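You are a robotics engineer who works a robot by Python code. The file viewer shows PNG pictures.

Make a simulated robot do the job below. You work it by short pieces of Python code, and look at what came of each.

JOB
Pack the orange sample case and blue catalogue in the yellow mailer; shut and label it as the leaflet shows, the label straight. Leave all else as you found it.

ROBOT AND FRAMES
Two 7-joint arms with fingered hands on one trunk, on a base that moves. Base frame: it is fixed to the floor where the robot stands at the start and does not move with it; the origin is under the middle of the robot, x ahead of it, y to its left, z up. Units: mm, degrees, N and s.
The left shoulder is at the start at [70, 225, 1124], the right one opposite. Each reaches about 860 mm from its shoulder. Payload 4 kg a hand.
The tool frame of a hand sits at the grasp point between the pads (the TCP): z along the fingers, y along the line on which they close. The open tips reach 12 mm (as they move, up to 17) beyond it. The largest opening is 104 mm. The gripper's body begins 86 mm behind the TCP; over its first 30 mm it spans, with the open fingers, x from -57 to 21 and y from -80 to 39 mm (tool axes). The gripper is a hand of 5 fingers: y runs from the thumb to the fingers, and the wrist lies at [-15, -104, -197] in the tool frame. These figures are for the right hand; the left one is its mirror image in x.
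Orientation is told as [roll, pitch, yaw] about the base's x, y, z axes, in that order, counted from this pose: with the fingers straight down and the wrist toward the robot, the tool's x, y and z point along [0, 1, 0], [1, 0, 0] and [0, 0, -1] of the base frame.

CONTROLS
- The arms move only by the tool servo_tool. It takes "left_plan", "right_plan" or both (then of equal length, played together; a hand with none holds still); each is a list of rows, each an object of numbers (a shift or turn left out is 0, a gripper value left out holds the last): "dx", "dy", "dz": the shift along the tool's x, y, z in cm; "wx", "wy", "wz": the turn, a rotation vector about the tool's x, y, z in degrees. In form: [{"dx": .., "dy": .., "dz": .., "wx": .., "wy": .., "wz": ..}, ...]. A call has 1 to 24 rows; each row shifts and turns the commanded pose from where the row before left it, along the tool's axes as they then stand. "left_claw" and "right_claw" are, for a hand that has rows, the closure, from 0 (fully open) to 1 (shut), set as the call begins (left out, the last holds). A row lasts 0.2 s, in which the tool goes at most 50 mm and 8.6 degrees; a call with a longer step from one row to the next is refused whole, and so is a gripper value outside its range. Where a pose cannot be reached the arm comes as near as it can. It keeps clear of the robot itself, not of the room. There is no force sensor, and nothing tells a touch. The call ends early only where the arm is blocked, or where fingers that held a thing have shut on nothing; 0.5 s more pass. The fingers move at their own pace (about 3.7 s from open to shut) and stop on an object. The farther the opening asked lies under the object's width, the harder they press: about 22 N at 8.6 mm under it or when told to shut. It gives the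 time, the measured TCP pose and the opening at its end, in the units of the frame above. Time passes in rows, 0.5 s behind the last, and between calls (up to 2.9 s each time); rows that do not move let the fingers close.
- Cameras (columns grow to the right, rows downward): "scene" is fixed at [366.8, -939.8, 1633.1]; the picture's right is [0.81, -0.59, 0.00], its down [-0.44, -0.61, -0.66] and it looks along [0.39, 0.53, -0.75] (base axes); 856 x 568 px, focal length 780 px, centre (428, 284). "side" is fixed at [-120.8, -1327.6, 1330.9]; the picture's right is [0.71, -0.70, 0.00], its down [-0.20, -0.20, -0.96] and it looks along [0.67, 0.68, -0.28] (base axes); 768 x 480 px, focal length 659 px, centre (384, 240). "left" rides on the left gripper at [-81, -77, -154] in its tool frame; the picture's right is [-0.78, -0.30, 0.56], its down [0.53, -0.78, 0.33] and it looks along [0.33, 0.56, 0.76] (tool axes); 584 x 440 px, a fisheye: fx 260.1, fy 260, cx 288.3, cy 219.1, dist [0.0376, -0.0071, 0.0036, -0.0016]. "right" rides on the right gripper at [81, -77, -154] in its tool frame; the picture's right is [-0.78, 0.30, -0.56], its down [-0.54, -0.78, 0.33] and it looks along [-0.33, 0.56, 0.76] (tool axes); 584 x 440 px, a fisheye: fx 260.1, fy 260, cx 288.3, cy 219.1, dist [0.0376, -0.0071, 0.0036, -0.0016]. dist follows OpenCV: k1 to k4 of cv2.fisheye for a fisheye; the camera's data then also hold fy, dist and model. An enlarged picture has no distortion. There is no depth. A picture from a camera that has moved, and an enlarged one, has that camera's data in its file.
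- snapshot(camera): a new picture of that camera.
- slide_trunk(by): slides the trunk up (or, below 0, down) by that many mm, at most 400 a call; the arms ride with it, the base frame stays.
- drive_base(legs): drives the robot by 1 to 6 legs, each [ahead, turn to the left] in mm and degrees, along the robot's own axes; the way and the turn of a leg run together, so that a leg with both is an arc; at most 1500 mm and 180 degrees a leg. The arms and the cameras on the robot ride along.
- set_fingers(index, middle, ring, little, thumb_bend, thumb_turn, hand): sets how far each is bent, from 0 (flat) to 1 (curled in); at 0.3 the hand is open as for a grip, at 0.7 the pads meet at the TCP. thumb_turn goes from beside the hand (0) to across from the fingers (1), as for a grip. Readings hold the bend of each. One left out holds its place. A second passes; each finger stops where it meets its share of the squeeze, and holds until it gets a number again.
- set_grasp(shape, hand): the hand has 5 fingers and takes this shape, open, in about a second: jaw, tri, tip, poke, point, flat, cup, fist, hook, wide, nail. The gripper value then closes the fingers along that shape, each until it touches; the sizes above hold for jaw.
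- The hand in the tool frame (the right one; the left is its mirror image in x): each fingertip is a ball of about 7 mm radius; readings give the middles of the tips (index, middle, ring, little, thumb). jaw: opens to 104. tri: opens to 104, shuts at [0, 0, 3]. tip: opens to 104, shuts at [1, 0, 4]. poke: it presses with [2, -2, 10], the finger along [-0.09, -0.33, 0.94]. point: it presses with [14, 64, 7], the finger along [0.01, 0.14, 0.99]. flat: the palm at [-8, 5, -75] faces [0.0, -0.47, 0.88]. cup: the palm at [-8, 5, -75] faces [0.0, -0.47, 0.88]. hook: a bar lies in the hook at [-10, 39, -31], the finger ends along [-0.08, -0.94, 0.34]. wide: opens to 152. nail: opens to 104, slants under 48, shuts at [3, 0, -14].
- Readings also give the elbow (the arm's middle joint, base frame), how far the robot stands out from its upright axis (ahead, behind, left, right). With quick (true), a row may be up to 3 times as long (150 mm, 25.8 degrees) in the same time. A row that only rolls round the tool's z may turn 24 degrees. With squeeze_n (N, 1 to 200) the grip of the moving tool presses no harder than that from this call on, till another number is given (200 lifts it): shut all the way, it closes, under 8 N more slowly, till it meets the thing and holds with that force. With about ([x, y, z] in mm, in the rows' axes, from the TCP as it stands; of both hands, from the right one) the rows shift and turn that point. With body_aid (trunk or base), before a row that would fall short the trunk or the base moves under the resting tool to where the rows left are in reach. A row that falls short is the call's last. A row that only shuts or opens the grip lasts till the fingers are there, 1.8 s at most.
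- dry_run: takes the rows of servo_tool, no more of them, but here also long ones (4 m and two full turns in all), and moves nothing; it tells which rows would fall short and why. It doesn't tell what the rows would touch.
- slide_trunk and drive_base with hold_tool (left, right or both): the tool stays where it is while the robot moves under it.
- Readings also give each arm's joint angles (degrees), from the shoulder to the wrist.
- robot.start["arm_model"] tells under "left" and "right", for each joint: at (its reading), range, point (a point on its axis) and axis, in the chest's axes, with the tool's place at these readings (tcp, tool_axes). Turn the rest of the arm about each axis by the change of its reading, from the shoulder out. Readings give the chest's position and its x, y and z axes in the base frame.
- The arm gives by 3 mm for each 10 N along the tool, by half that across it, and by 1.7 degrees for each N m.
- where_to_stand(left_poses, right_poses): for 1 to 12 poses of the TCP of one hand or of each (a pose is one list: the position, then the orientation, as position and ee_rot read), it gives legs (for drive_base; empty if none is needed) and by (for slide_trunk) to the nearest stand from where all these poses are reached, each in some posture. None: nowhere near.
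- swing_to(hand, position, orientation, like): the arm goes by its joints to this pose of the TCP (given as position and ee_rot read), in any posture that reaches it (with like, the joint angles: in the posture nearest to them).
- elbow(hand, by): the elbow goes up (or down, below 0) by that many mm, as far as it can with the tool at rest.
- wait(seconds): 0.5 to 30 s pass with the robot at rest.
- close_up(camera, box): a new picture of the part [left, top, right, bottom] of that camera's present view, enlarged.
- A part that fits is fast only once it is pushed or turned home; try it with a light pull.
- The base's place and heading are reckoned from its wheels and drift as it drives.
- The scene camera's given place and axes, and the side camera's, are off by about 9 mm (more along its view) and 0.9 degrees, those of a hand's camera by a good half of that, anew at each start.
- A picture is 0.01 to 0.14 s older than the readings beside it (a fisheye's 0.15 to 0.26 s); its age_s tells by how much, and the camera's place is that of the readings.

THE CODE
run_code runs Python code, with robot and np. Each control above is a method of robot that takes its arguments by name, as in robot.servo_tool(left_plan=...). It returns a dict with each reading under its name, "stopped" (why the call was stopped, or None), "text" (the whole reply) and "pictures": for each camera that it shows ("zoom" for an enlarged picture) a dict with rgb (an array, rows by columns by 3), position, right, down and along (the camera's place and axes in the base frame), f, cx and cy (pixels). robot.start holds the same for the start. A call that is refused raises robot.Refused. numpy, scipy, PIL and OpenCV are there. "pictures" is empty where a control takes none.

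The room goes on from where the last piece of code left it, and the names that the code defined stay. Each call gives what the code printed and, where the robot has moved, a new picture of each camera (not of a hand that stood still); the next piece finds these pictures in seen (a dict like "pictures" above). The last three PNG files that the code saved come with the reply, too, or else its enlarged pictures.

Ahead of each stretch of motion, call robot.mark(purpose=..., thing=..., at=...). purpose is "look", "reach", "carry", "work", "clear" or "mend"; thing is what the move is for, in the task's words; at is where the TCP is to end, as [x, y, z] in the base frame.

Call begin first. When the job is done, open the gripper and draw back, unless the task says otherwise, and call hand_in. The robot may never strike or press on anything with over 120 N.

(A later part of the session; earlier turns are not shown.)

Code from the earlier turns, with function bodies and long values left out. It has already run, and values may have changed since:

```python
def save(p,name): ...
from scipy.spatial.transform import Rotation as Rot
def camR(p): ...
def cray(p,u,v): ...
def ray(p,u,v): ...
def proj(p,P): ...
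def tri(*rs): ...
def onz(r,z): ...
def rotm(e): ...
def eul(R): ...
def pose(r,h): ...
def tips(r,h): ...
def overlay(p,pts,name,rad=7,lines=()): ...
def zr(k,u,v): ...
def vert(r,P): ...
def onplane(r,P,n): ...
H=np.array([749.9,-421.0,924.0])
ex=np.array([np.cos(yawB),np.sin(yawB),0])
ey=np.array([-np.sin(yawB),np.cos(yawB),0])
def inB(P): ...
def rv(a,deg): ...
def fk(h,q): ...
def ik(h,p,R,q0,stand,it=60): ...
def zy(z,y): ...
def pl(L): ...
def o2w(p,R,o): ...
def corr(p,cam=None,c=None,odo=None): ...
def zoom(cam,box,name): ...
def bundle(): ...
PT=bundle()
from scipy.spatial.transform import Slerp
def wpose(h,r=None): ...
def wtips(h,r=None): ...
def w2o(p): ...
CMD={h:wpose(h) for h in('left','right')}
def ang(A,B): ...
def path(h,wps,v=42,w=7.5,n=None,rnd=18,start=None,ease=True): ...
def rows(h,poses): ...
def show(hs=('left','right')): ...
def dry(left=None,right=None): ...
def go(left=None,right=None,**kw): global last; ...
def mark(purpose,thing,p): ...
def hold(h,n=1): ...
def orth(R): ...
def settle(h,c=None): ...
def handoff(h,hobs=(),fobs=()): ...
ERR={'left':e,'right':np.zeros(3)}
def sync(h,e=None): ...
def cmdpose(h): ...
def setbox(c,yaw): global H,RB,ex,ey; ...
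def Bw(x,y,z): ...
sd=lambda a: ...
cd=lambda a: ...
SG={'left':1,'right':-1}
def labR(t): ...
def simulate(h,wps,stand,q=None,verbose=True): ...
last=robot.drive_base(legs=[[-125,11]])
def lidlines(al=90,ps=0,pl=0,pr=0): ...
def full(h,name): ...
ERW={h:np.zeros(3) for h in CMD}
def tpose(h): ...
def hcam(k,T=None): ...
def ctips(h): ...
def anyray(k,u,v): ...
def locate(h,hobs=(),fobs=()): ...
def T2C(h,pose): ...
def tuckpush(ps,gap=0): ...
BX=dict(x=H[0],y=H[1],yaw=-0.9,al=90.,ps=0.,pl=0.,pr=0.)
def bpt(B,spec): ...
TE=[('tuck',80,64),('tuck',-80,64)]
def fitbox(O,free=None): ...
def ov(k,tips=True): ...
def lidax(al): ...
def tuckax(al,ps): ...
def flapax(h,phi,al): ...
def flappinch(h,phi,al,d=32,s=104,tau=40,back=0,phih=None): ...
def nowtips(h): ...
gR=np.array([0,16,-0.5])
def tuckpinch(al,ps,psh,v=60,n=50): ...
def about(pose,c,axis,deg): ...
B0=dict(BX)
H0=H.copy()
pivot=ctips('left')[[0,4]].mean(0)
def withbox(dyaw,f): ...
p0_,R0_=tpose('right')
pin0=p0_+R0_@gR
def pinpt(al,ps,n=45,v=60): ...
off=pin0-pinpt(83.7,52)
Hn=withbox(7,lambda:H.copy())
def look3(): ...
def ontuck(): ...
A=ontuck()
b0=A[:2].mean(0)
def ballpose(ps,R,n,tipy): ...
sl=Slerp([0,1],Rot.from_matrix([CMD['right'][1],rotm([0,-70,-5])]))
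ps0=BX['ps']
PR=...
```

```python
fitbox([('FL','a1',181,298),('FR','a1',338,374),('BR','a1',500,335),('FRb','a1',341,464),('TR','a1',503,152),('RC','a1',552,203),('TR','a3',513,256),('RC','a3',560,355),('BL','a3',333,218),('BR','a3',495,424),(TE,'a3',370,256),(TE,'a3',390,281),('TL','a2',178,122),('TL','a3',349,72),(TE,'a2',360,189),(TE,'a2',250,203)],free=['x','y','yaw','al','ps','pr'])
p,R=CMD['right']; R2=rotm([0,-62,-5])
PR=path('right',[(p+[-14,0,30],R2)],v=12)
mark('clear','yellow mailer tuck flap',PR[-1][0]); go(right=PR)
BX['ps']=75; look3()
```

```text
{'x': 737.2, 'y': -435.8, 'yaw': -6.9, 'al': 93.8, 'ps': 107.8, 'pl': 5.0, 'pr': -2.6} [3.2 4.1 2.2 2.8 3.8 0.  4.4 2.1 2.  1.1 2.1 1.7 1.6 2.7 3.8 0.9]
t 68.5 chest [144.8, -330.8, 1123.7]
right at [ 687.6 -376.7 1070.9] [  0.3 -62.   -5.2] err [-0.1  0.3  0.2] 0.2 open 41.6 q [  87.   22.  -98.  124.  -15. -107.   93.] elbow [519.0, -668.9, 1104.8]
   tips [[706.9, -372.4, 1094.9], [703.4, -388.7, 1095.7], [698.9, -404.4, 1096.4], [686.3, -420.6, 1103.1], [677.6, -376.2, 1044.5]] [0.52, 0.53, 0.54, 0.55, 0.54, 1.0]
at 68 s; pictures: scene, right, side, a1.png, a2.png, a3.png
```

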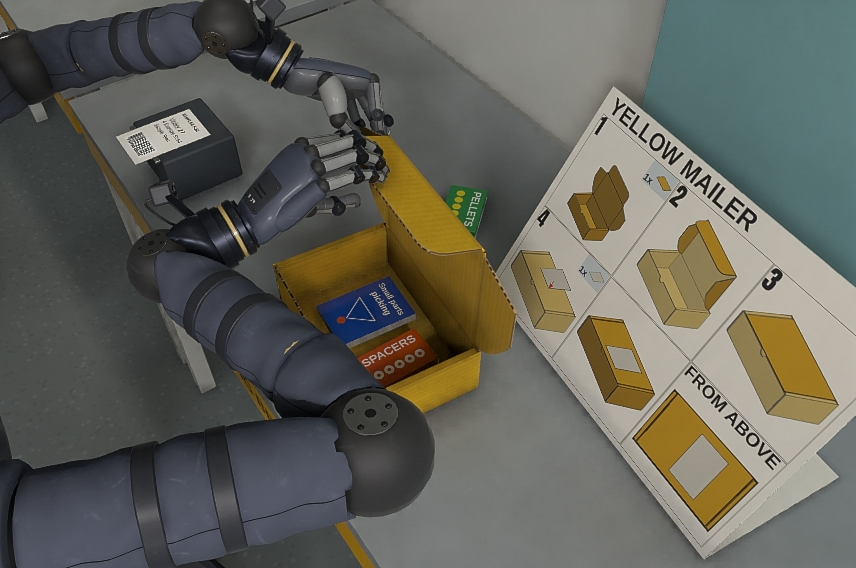

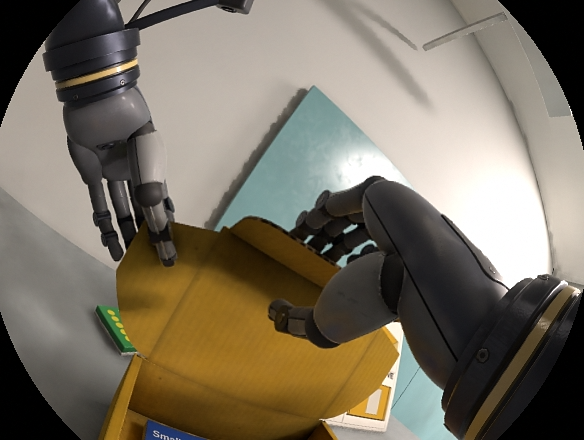

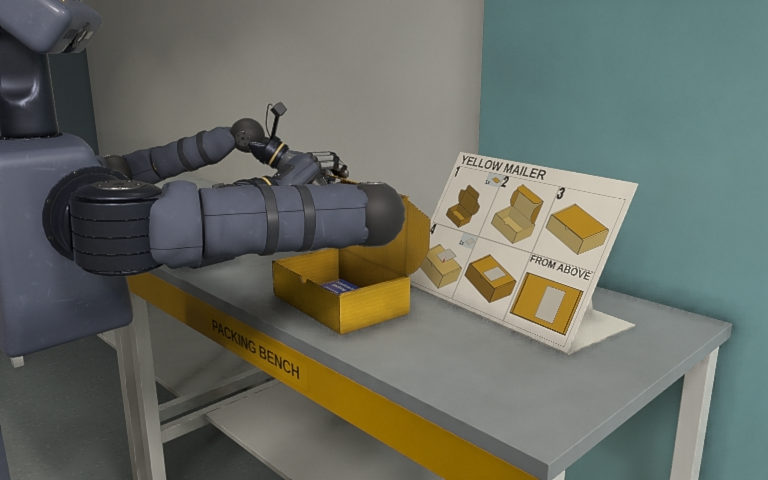

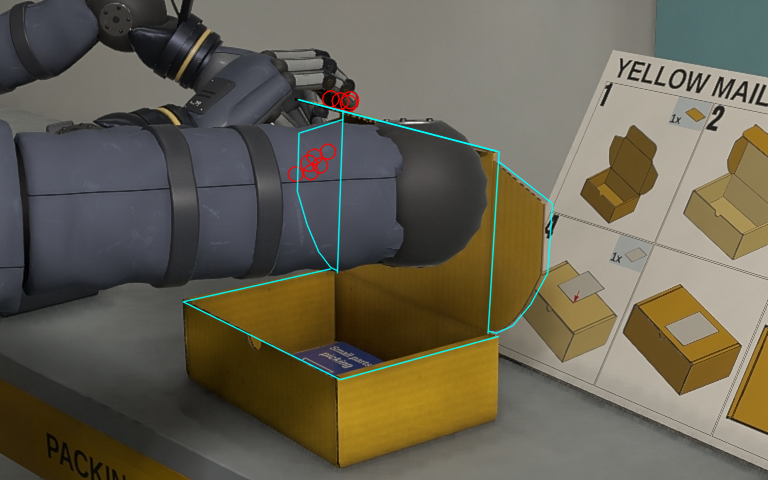

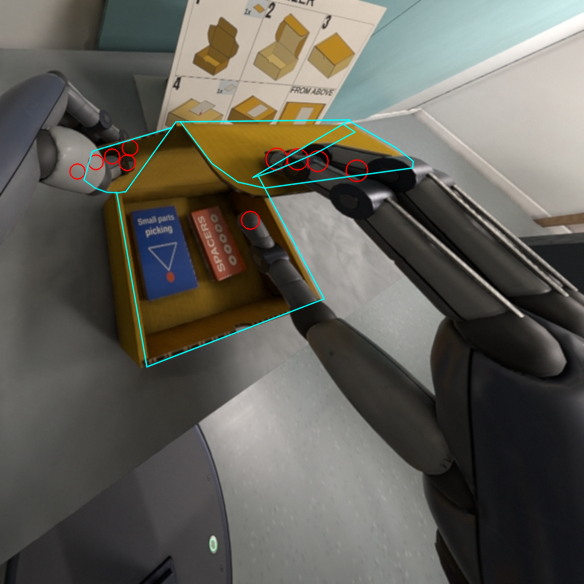

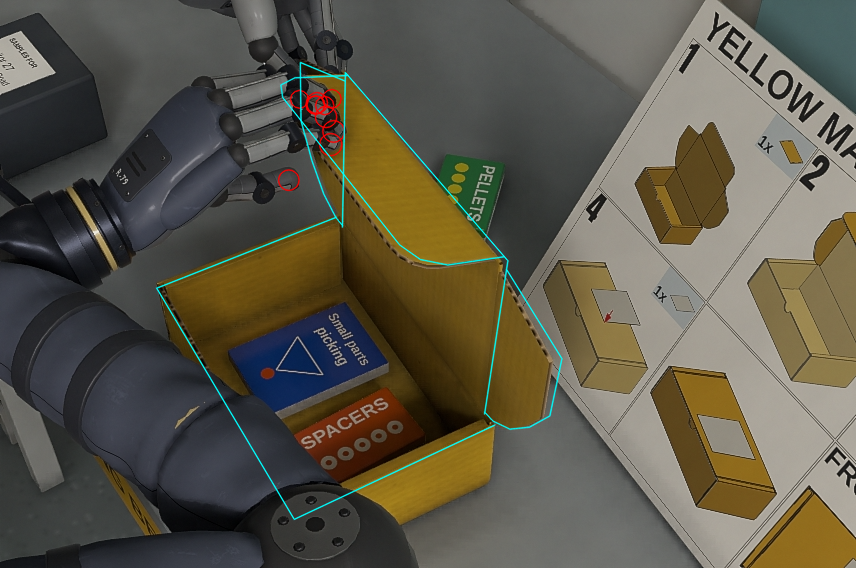

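```python
fitbox([('FL','a1',185,300),('FR','a1',336,377),('BR','a1',499,336),('FRb','a1',339,467),('TR','a1',496,152),('RC','a1',544,204),('TR','a3',503,260),('RC','a3',550,360),('BL','a3',337,216),('BR','a3',495,425),('FL','a3',157,288),(TE,'a3',360,205),(TE,'a3',388,242),('TL','a2',179,123),('TL','a3',348,73),(TE,'a2',260,190)],free=['x','y','yaw','al','ps','pr'])
print(ontuck())
al=BX['al']; p,R=CMD['right']; ERR['right']=np.array([2.,0,1]); ERW['right']=np.zeros(3)
pre=T2C('right',flappinch('right',0,al,back=72)); fin=T2C('right',flappinch('right',0,al))
sl=Slerp([0,1],Rot.from_matrix([R,pre[1]]))
PR=path('right',[(p+[-45,0,8],sl(.08).as_matrix()),(Bw(-100,-170,160),sl(.75).as_matrix()),(Bw(-45,-205,155),pre[1]),pre,fin],rnd=12)
print(len(PR))
if 'every row' in dry(right=PR[-24:]):
    mark('reach','yellow mailer dust flap',PR[-1][0]); go(right=PR)
    zoom('side',[300,130,500,340],'a1'); zoom('right',[130,110,400,380],'a2'); zoom('scene',[320,90,600,440],'a3')
    for k in('a1','a2','a3'): ov(k)
```

```text
{'x': 737.8, 'y': -436.2, 'yaw': -7.5, 'al': 93.0, 'ps': 77.1, 'pl': 5.0, 'pr': 2.3} [1.  2.1 1.5 0.9 0.3 0.5 1.1 2.  0.6 1.4 2.  0.2 0.4 2.2 1.9 0.8]
[[ 48.6  60.6  10. ]
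 [ 50.3  43.9  10.3]
 [ 52.9  27.8  10.3]
 [ 64.8  10.1  13.7]
 [ 62.   53.3 -46.4]]
16
every row is in reach
right fingertips at the last pose, as now bent (base frame): [[770.0, -561.0, 1026.0], [767.0, -573.0, 1014.0], [764.0, -586.0, 1004.0], [763.0, -606.0, 1000.0], [712.0, -559.0, 1026.0]]
t 72.2 chest [144.8, -330.9, 1123.6]
right at [ 725.3 -572.8 1027.4] [49.9  3.1 -7.7] err [2.2 2.  1. ] 0.2 open 41.2 q [ 79.  67. -72. 100.  96. -43.  55.] elbow [353.0, -855.7, 1102.8]
   tips [[753.5, -569.3, 1028.4], [751.6, -580.6, 1015.4], [747.8, -594.6, 1004.5], [748.3, -614.4, 1000.7], [697.8, -566.7, 1026.3]] [0.55, 0.55, 0.55, 0.55, 0.54, 1.0]
at 72 s; pictures: scene, right, side, a1.png, a2.png, a3.png
```

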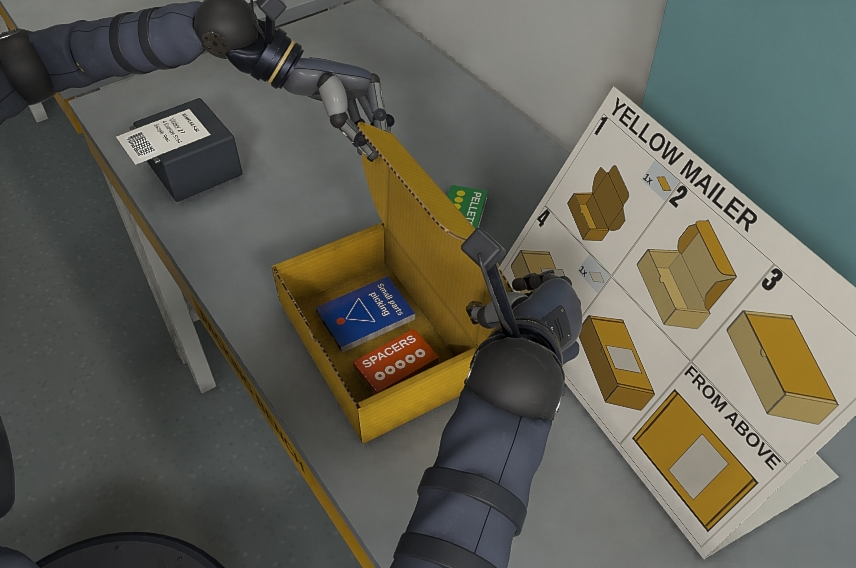

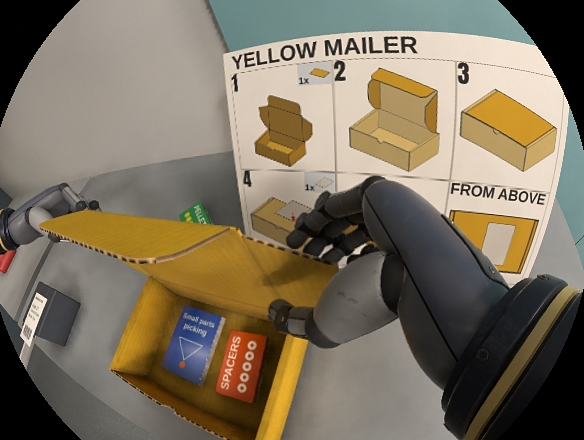

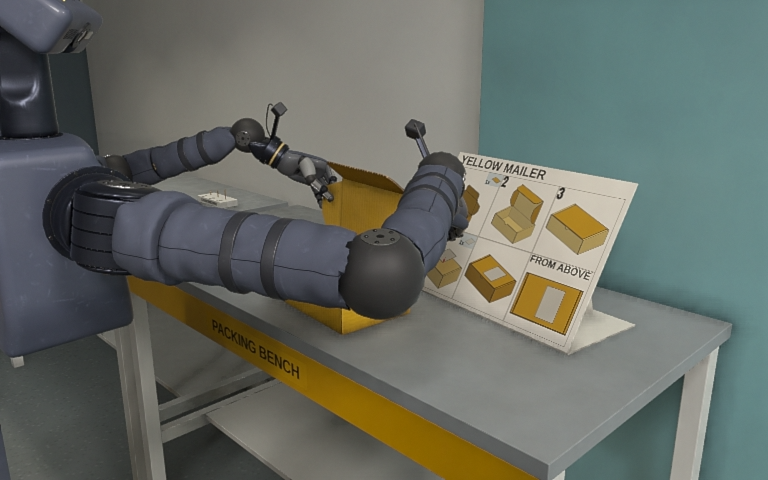

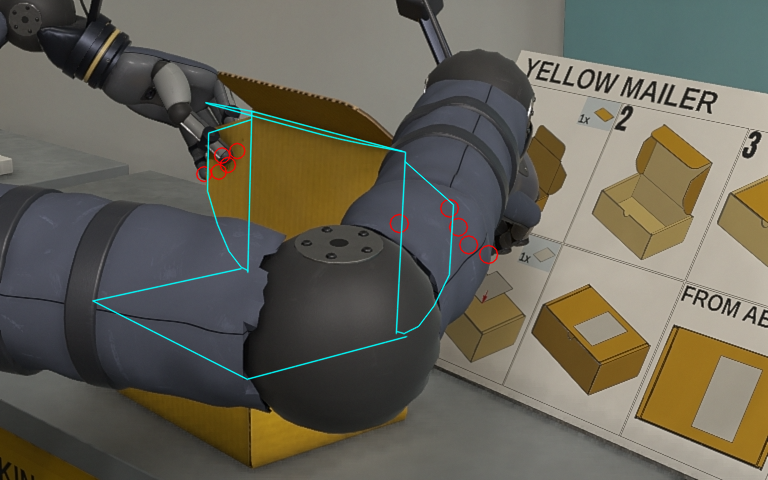

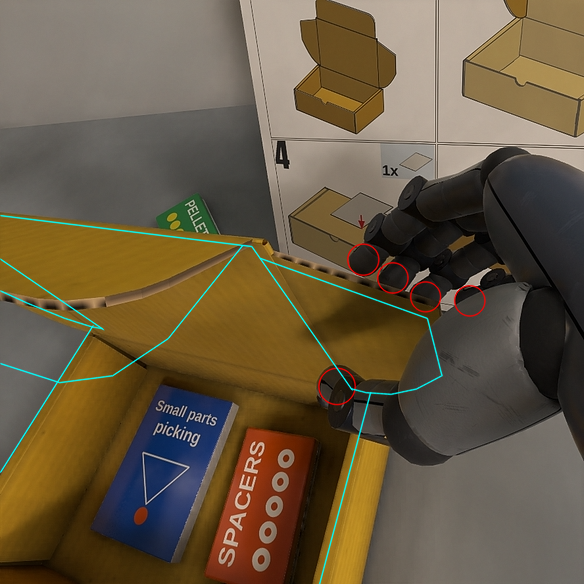

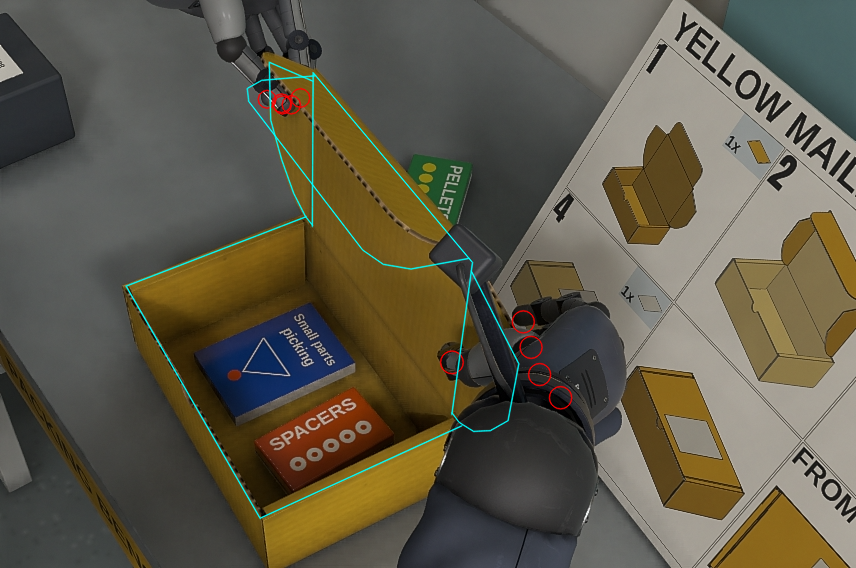

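```python
zoom('left',[220,120,520,420],'a4'); full('right','fr')
fitbox([('FRb','a1',251,467),('TL','a3',315,73),('BL','a3',304,217),('FL','a3',124,286),('FR','a3',261,518),('FLb','a3',137,345),('TL','a1',252,113),(TE,'a3',340,160),(TE,'a3',400,222),(TE,'a1',240,78),(TE,'a1',340,102)],free=['x','y','yaw','al','ps'])
BX['pr']=0
locate('right',[(bpt(BX,'TR'),'a2',265,242),(bpt(BX,'BL'),'a2',90,330),(bpt(BX,'FL'),'fr',108,368),(bpt(BX,'TL'),'fr',87,209),(PT['leafTL'],'fr',223,54)],[(4,'a3',452,361),(0,'a3',525,315)])
for h in CMD:
    e,n,u=flapax(h,0,BX['al']); print(h,(ctips(h)-H-SG[h]*107*ey)@np.c_[e,u,n])
ov('a2');ov('a3');ov('a4')
```

```text
{'x': 737.8, 'y': -435.2, 'yaw': -7.0, 'al': 94.1, 'ps': 53.3, 'pl': 5.0, 'pr': 2.3} [0.8 1.3 0.8 0.5 0.3 2.3 2.2 1.8 2.3 0.1 0.4]
right true-cmd [3.9 2.7 1.5] [-0.33, -0.43, 0.01] [2.4 0.2 1.2 2.6 1.6 2.2 2. ]
left [[ 24.6 108.8   2. ]
 [ 38.1  93.5   1.4]
 [ 51.2  84.7   0.4]
 [ 68.5  79.7  -4.2]
 [ 29.7 104.7 -11. ]]
right [[ 23.2 107.6  25.8]
 [ 34.7  94.7  26.4]
 [ 49.   83.7  25.2]
 [ 68.6  80.2  28.4]
 [ 27.5 101.1 -29.5]]
at 72 s; pictures: a2.png, a3.png, a4.png
```

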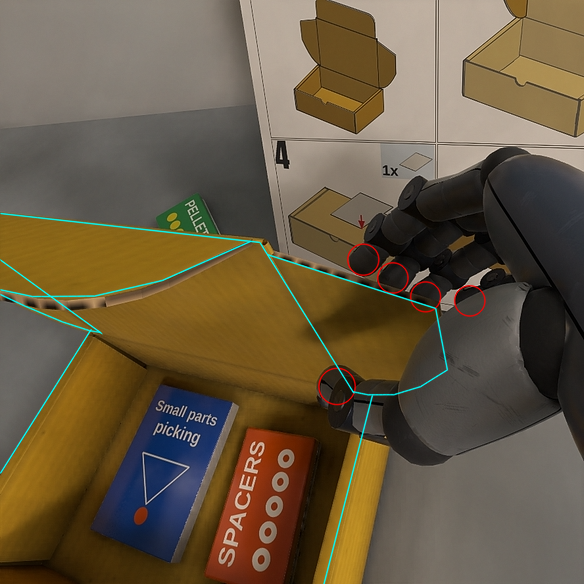

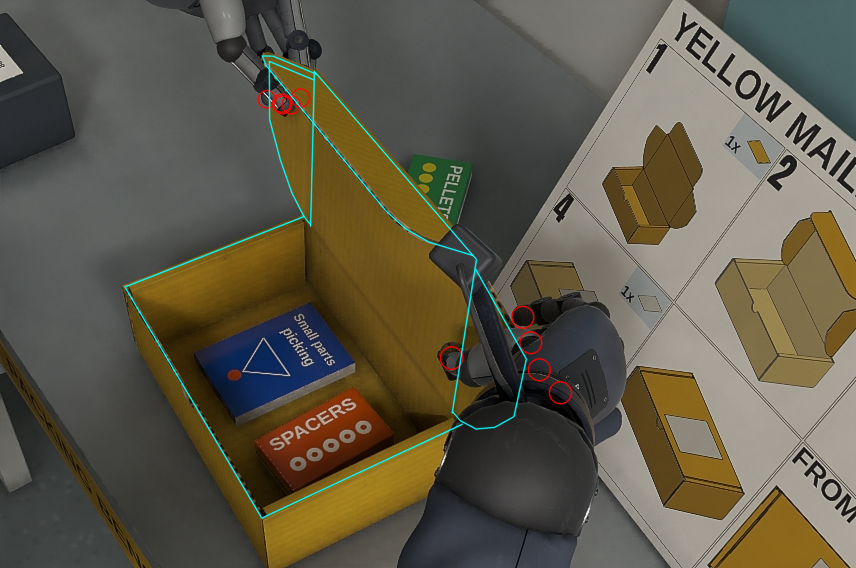

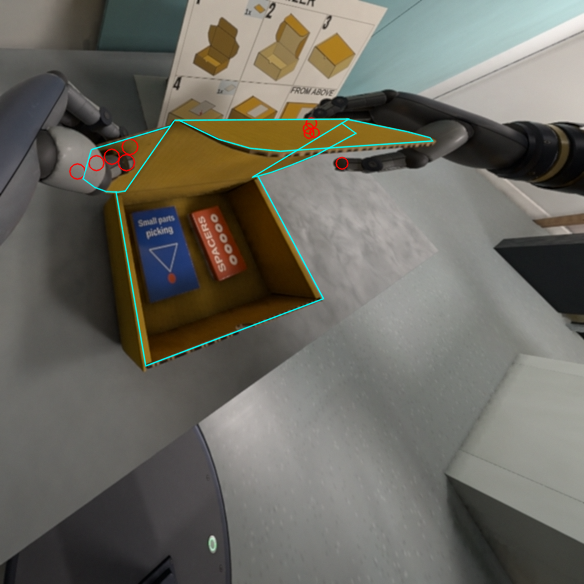

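```python
al0=BX['al']; e,n,u=flapax('right',0,al0); p,R=CMD['right']
gripR=(p+2.5*e+1.5*n,R)
def foldpose(h,pose0,dphi,dal,al0):
    e,n,u=flapax(h,0,al0); q=about((pose0[0]+ERR[h],pose0[1]),H+SG[h]*107*ey,u,SG[h]*dphi); q=about(q,H,ey,dal); return T2C(h,q)
ks=[.04,.13,.25,.37,.5,.63,.75,.87,.96,1]
PL=[foldpose('left',CMD['left'],55*k,-4*k,al0) for k in ks]; PR=[foldpose('right',gripR,62*k,-4*k,al0) for k in ks]
def tail(h,q):
    a=(q[0]-SG[h]*20*ey,q[1]); b=about(a,H,ey,-40); return [a,(b[0],rv(ey,-28)@a[1])]
t=dry(left=[CMD['left']]+PL+tail('left',PL[-1]),right=[gripR]+PR+tail('right',PR[-1]))
if 'every row' in t:
    mark('reach','yellow mailer dust flap',gripR[0]); go(right=[gripR]*7,right_claw=1.0,squeeze_n=22); print(last['right_fingertips'])
    if last['right_opening']<4:
        mark('work','yellow mailer dust flaps',PR[-1][0]); go(left=PL,right=PR)
        BX.update(al=al0-4,pl=63,pr=62)
        zoom('left',[200,120,500,420],'a1'); zoom('right',[80,120,380,420],'a2'); zoom('scene',[280,90,560,440],'a3')
        for k in('a1','a2','a3'): ov(k)
```

```text
every row is in reach
left fingertips at the last pose, as now bent (base frame): [[683.0, -317.0, 994.0], [680.0, -309.0, 974.0], [676.0, -301.0, 961.0], [663.0, -294.0, 948.0], [674.0, -323.0, 984.0]]
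right fingertips at the last pose, as now bent (base frame): [[664.0, -542.0, 993.0], [661.0, -547.0, 977.0], [654.0, -553.0, 962.0], [640.0, -563.0, 952.0], [646.0, -493.0, 975.0]]
t 74.1 chest [144.8, -331.0, 1123.6]
right at [ 724.1 -576.5 1027.1] [49.9  3.1 -7.7] err [-0.2  0.9  0.9] 0.2 open 0.0 q [ 79.  67. -72. 100.  97. -43.  54.] elbow [347.8, -854.4, 1104.4]
   tips [[731.3, -570.3, 1028.8], [728.3, -580.3, 1016.1], [727.0, -594.8, 1006.0], [723.8, -614.9, 1002.5], [713.8, -572.5, 1025.5]] [0.7, 0.7, 0.7, 0.71, 0.69, 1.0]
[[6.1, 6.2, 4.1], [-10.3, 5.2, 4.4], [-27.3, 6.4, -0.2], [-43.1, 6.1, -13.5], [0.0, -10.7, 3.4]]
t 76.6 chest [144.8, -330.8, 1123.8]
left at [ 724.3 -312.  1026.6] [-50.   -0.1  54. ] err [ 0.3 -0.  -1.8] 0.1 open 0.0 q [  75.   24.  -71.  115.   21. -105.  142.] elbow [519.3, 4.3, 1050.2]
   tips [[731.7, -312.4, 1027.4], [722.2, -304.0, 1015.0], [713.6, -296.6, 1005.8], [693.4, -290.0, 1002.4], [720.6, -319.1, 1025.1]] [0.7, 0.71, 0.71, 0.72, 0.69, 1.0]
right at [ 690.1 -556.8 1028.7] [ 50.2  -1.4 -69.5] err [-0.6 -1.   2.2] 0.5 open 0.4 q [  82.   50.  -77.  129.   29. -104.  151.] elbow [432.3, -797.7, 1094.3]
   tips [[695.4, -559.9, 1028.8], [689.1, -564.0, 1019.0], [675.4, -570.8, 1009.5], [656.3, -573.4, 1004.0], [688.9, -549.4, 1026.5]] [0.7, 0.7, 0.7, 0.72, 0.69, 1.0]
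at 77 s; pictures: scene, right, left, side, a1.png, a2.png, a3.png
```

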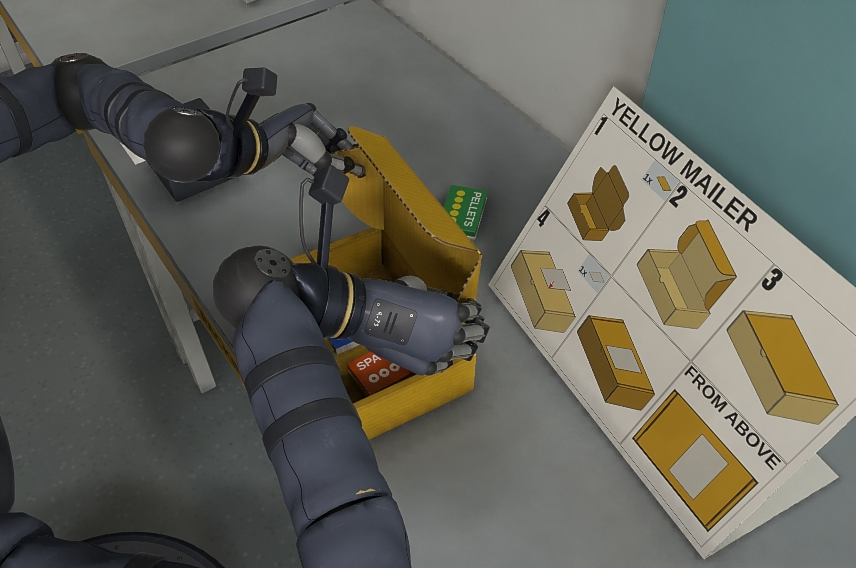

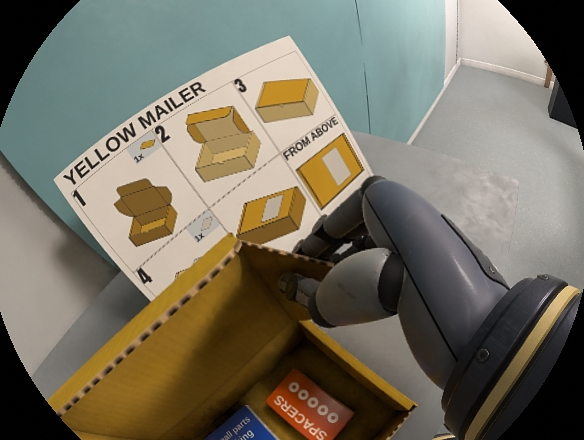

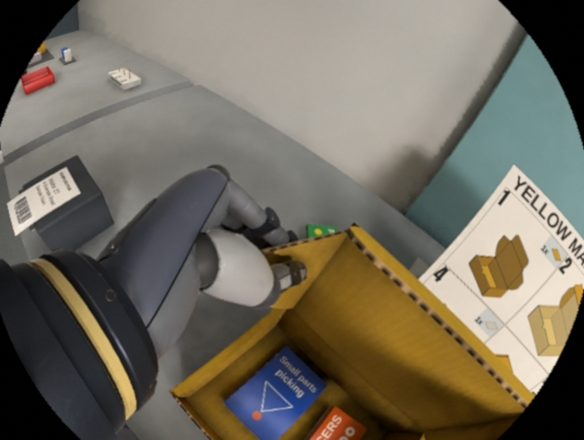

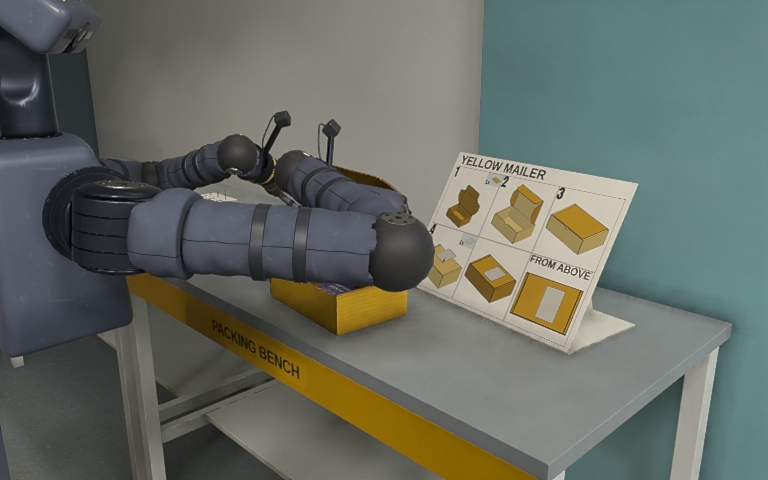

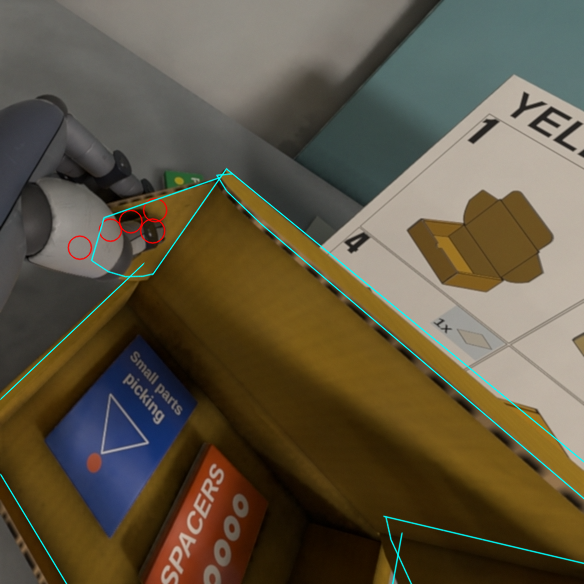

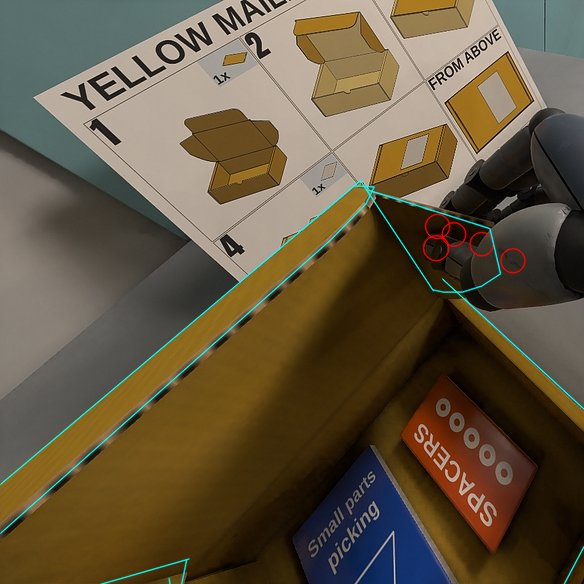

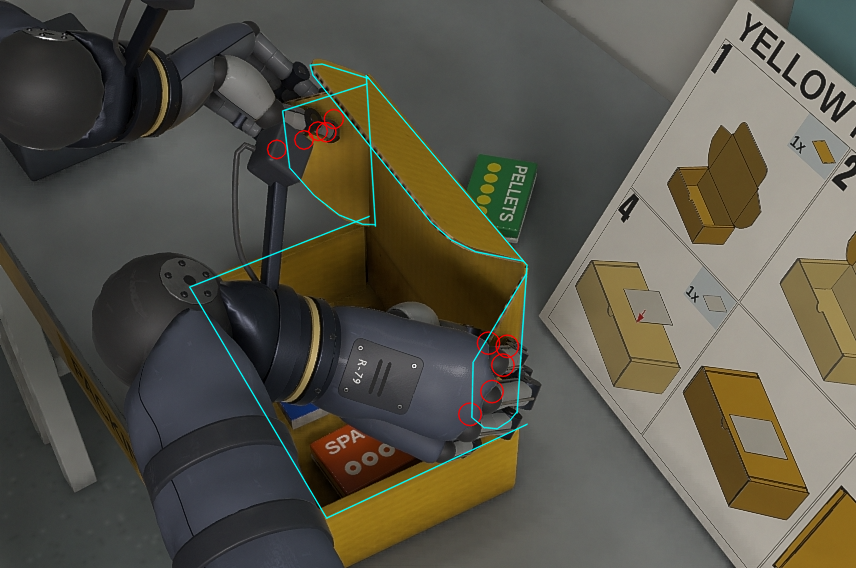

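```python
zoom('side',[260,230,440,340],'a4')
fitbox([('TL','a3',367,76),('TR','a3',526,263),('BL','a3',364,219),('BRb','a3',514,487),('FRb','a3',336,572),('LC','a3',287,103),(TE,'a3',380,156)],free=['x','y','yaw','al','ps','pl'])
mark('work','yellow mailer dust flaps',CMD['right'][0]+20*ey)
for h in('left','right'):
    last=robot.set_fingers(thumb_bend=0.45,hand=h); print(h,last[h+'_fingertips'],last[h+'_bend'])
def inlid(h):
    s,n=lidax(BX['al']); return (ctips(h)-H-SG[h]*107*ey)@np.c_[SG[h]*ey,n,s]
for h in CMD: print(h,inlid(h))
zoom('left',[200,120,500,420],'a1'); zoom('right',[80,120,380,420],'a2'); zoom('scene',[280,90,560,450],'a3')
for k in('a1','a2','a3'): ov(k)
```

```text
{'x': 735.0, 'y': -435.3, 'yaw': -7.0, 'al': 91.6, 'ps': 54.7, 'pl': 55.5, 'pr': 62.0} [0.7 1.3 1.5 4.  4.6 2.5 0. ]
left [[-6.4, 5.1, 4.9], [12.8, 5.8, 3.8], [27.4, 6.3, 0.8], [42.1, 0.6, -12.2], [3.9, -39.2, 3.0]] [0.67, 0.7, 0.7, 0.72, 0.58, 1.0]
right [[2.4, 6.0, 3.9], [-10.0, 6.9, 4.0], [-28.8, 7.5, -0.5], [-44.6, 1.6, -12.3], [-3.8, -37.0, 3.1]] [0.7, 0.7, 0.7, 0.71, 0.58, 1.0]
left [[ 17.3  20.2 105.7]
 [ 24.3  29.6  91.1]
 [ 31.2  38.8  82.4]
 [ 35.6  58.5  79. ]
 [-16.8  46.6  98.8]]
right [[ 18.1  21.9 103.4]
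 [ 22.7  28.1  93.7]
 [ 30.7  41.1  81.8]
 [ 34.4  60.6  76.5]
 [-17.8  45.6  97.4]]
at 79 s; pictures: scene, right, left, side, a1.png, a2.png, a3.png
```

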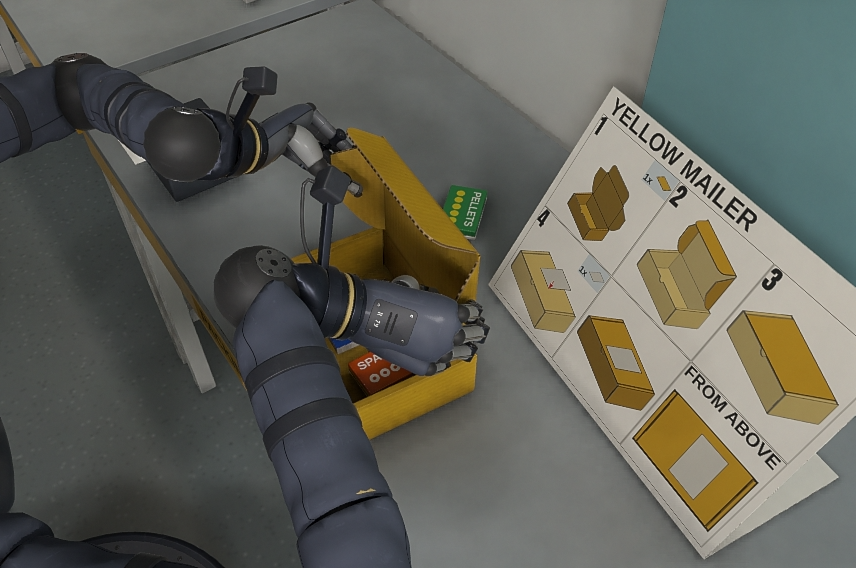

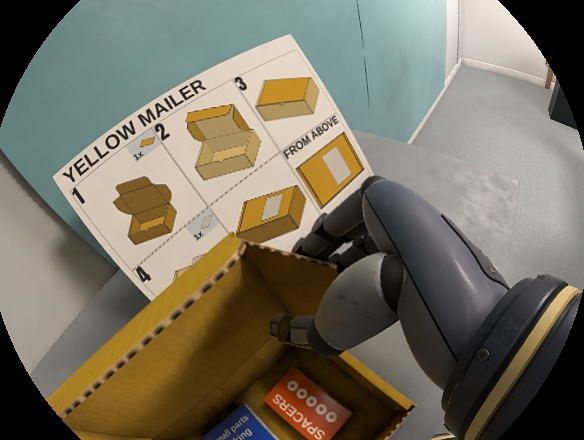

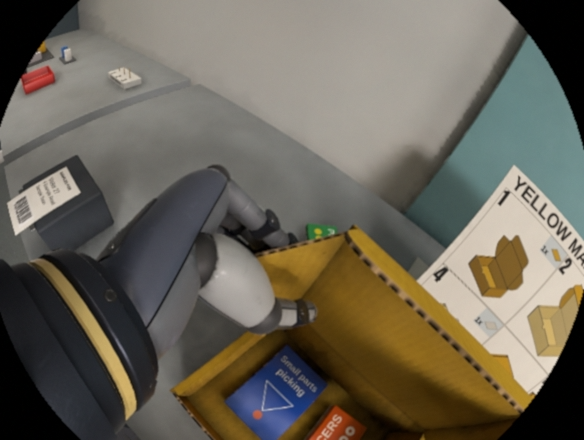

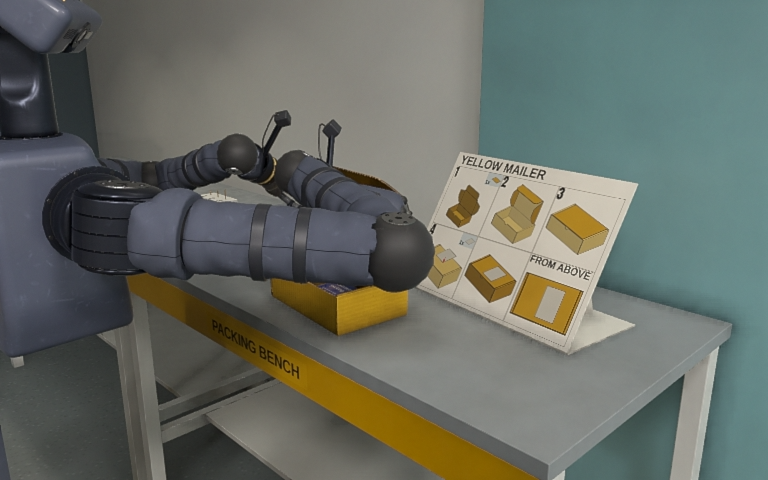

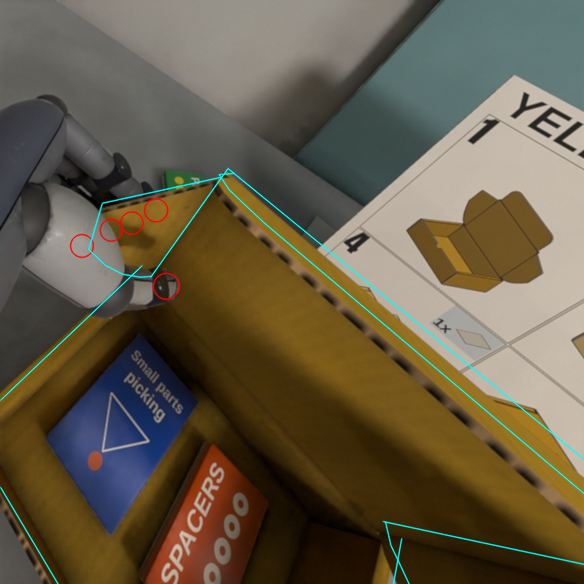

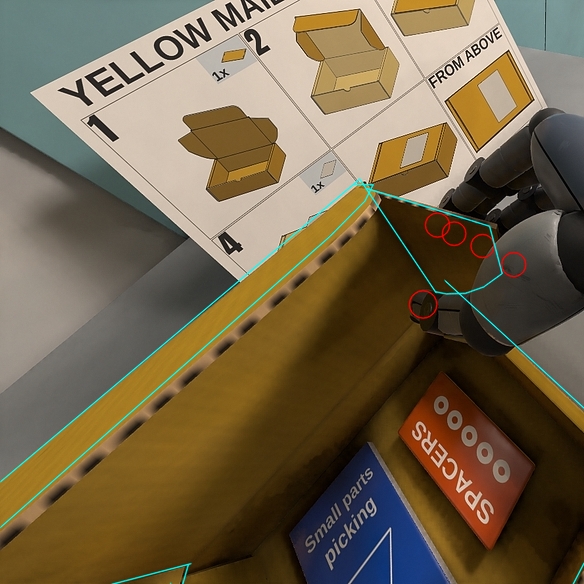

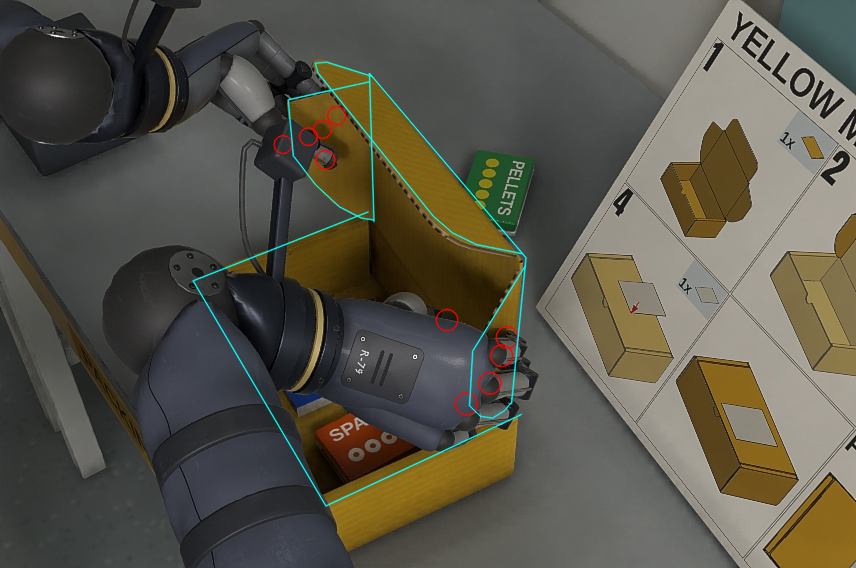

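```python
PP={h:[(CMD[h][0]-SG[h]*13*k*ey-3*np.sin(k*np.pi/2)*ex,CMD[h][1]) for k in (.15,.45,.8,1)] for h in CMD}
mark('work','yellow mailer dust flaps',PP['right'][-1][0]); go(**PP)
BX.update(al=90.5,pl=95,pr=95)
for h in CMD: print(h,inlid(h))
zoom('left',[200,120,500,420],'a1'); zoom('right',[80,120,380,420],'a2'); zoom('scene',[280,90,560,450],'a3')
for k in('a1','a2','a3'): ov(k)
```

```text
t 80.6 chest [143.7, -330.8, 1122.9]
left at [ 721.3 -322.6 1028.3] [-50.1   0.   54.2] err [ 1.8  1.9 -0.1] 0.2 open 29.1 q [  76.   22.  -72.  114.   22. -106.  143.] elbow [524.8, -8.5, 1053.8]
   tips [[729.8, -322.4, 1029.3], [719.3, -315.6, 1016.6], [711.1, -309.1, 1007.0], [692.8, -301.4, 1005.7], [698.2, -354.3, 1023.4]] [0.67, 0.71, 0.71, 0.73, 0.58, 1.0]
right at [ 689.9 -544.8 1027.4] [ 50.   -1.1 -69.7] err [ 0.7 -2.2  0.9] 0.2 open 31.8 q [  82.   47.  -77.  128.   29. -107.  152.] elbow [441.4, -789.8, 1096.4]
   tips [[696.6, -551.6, 1025.1], [689.8, -552.5, 1016.7], [675.9, -557.5, 1006.3], [655.4, -560.4, 1000.9], [677.0, -510.2, 1021.8]] [0.66, 0.69, 0.71, 0.71, 0.58, 1.0]
left [[  5.6  20.2 105.8]
 [ 11.1  31.3  93. ]
 [ 16.7  40.2  83.3]
 [ 22.1  59.3  81.9]
 [-29.8  47.7  99.6]]
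right [[  7.8  22.3 102. ]
 [  9.6  28.8  93.6]
 [ 16.3  41.8  83. ]
 [ 21.8  61.7  77.3]
 [-30.8  46.8  98.2]]
at 81 s; pictures: scene, right, left, side, a1.png, a2.png, a3.png
```

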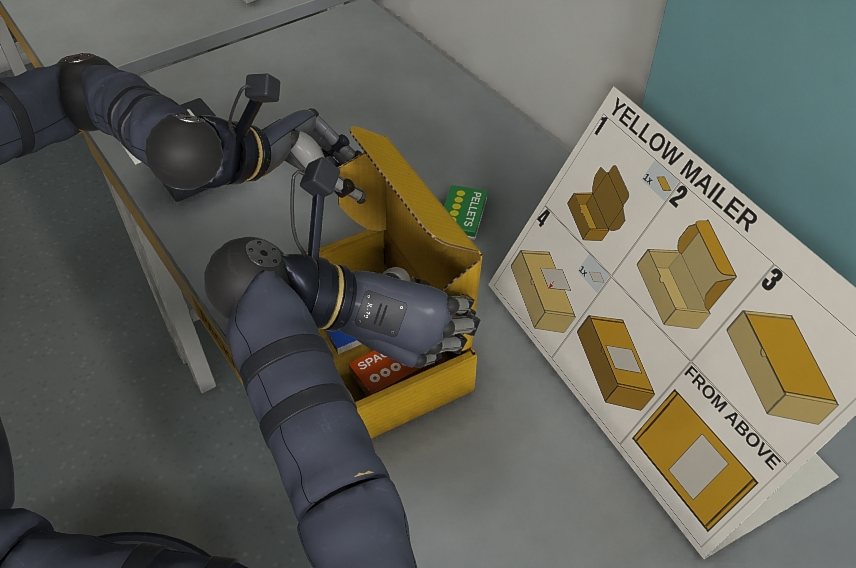

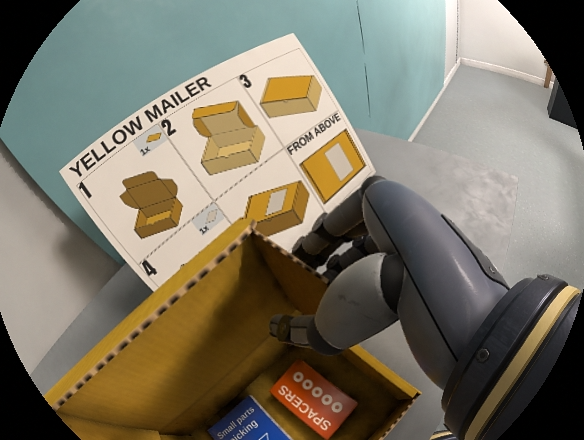

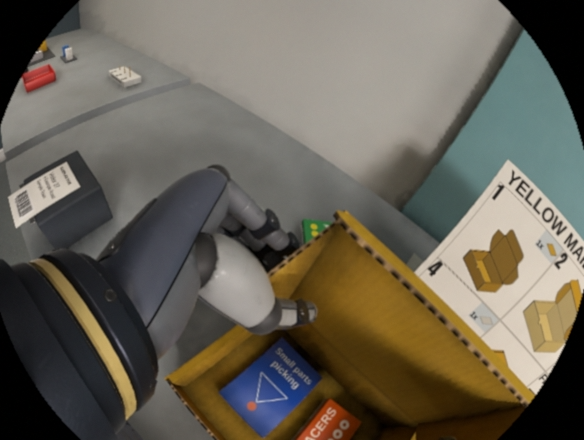

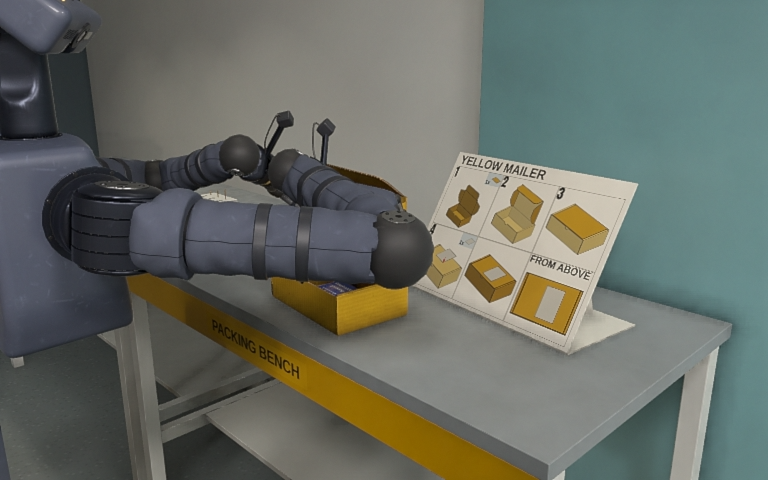

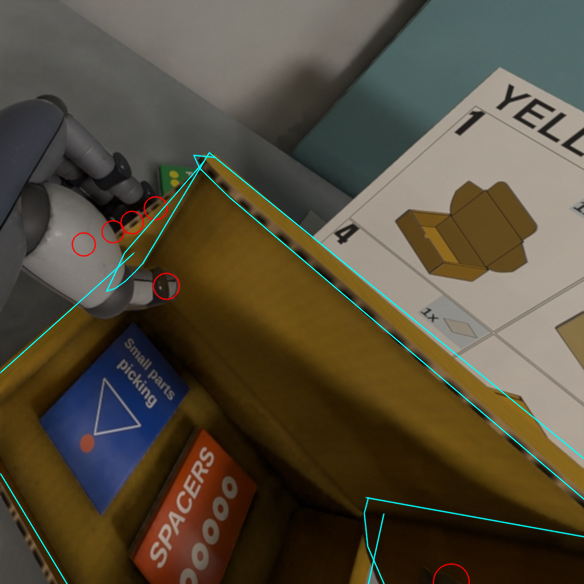

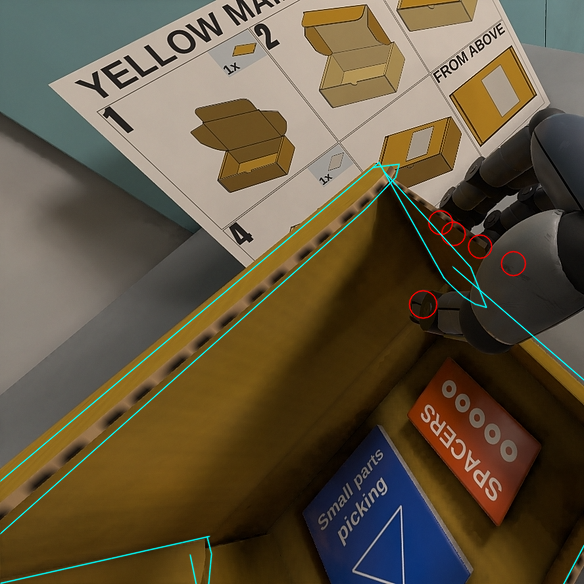

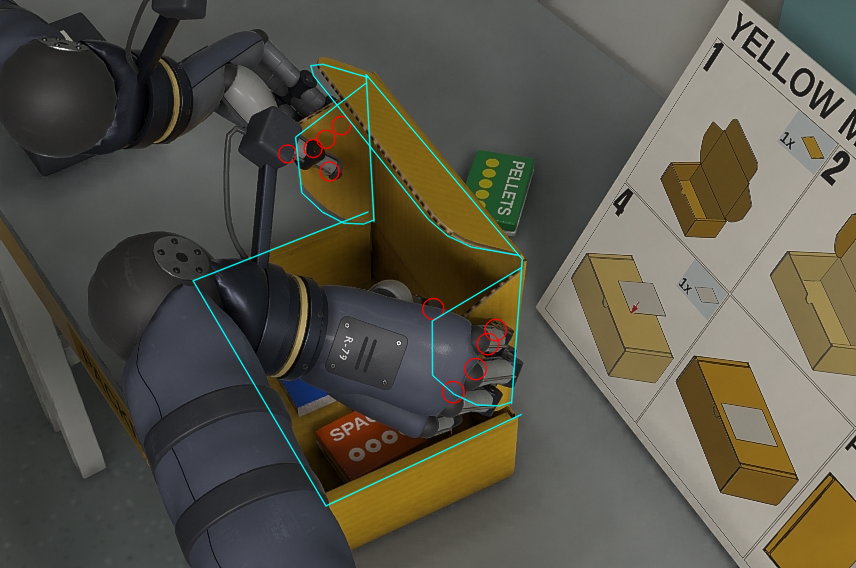

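```python
LE=[('L',0,142),('L',62,120)]; RE=[('R',0,142),('R',62,120)]
fitbox([('TL','a3',372,73),('TR','a3',526,258),('BL','a3',367,213),('BR','a3',519,415),('BRb','a3',514,474),('FRb','a1' and 'a4',0,0)][:5]+[(LE,'a3',310,121),(RE,'a3',475,306),(TE,'a3',380,146)],free=['al','ps','pl','pr'])
def lower(h,pose0,dal,f=.7):
    p,R=pose0; b=np.mean(last[h+'_fingertips'][:2],0); c=p+ERR[h]+R@b
    c2=H+rv(ey,dal)@(c-H); R2=rv(ey,dal*f)@R; return (c2-R2@b-ERR[h],R2)
PP={}
for h in CMD:
    P=[(CMD[h][0]-SG[h]*7*k*ey,CMD[h][1]) for k in (.3,.8,1)]
    PP[h]=P+[lower(h,P[-1],a) for a in (-2,-6,-11,-16,-19,-20)]
mark('work','yellow mailer lid',PP['right'][-1][0]); go(**PP)
BX.update(al=BX['al']-20,pl=95,pr=95)
for h in CMD: print(h,inlid(h))
zoom('left',[200,120,500,420],'a1'); zoom('right',[80,120,380,420],'a2'); zoom('scene',[280,90,560,450],'a3')
for k in('a1','a2','a3'): ov(k)
```

```text
{'x': 735.0, 'y': -435.3, 'yaw': -7.0, 'al': 92.0, 'ps': 54.6, 'pl': 90.9, 'pr': 83.9} [0.9 1.3 1.1 1.  2.9 0.  0.  0. ]
t 82.9 chest [144.2, -330.8, 1123.3]
left at [ 685.6 -326.1 1012.5] [-62.4  -6.5  54.8] err [ 0.5  1.3 -0.6] 0.3 open 29.1 q [  73.   24.  -82.  124.    3. -108.  153.] elbow [518.5, 1.5, 1033.9]
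   tips [[693.6, -325.9, 1015.5], [686.5, -319.5, 1000.4], [680.8, -313.3, 989.0], [663.4, -305.7, 983.1], [664.1, -357.9, 1003.2]] [0.67, 0.71, 0.71, 0.73, 0.58, 1.0]
right at [ 656.3 -531.8 1011.7] [ 62.2  -7.4 -70.7] err [-0.6 -0.2  0.7] 0.4 open 35.1 q [  74.   46.  -85.  137.    5. -112.  159.] elbow [441.4, -784.5, 1061.0]
   tips [[665.8, -541.7, 1010.6], [658.6, -539.8, 1001.5], [647.5, -545.1, 988.2], [628.9, -548.3, 978.4], [645.2, -497.4, 1002.2]] [0.6, 0.69, 0.71, 0.71, 0.58, 1.0]
left [[ -1.4  22.3 104.6]
 [  4.1  34.4  92.7]
 [  9.7  44.   83.8]
 [ 15.1  63.1  83.8]
 [-36.8  50.3 100.6]]
right [[  3.5  21.9  99.6]
 [  2.6  31.7  93.1]
 [  9.3  45.5  83.6]
 [ 14.8  65.7  79.5]
 [-37.8  49.3  99.2]]
at 83 s; pictures: scene, right, left, side, a1.png, a2.png, a3.png
```

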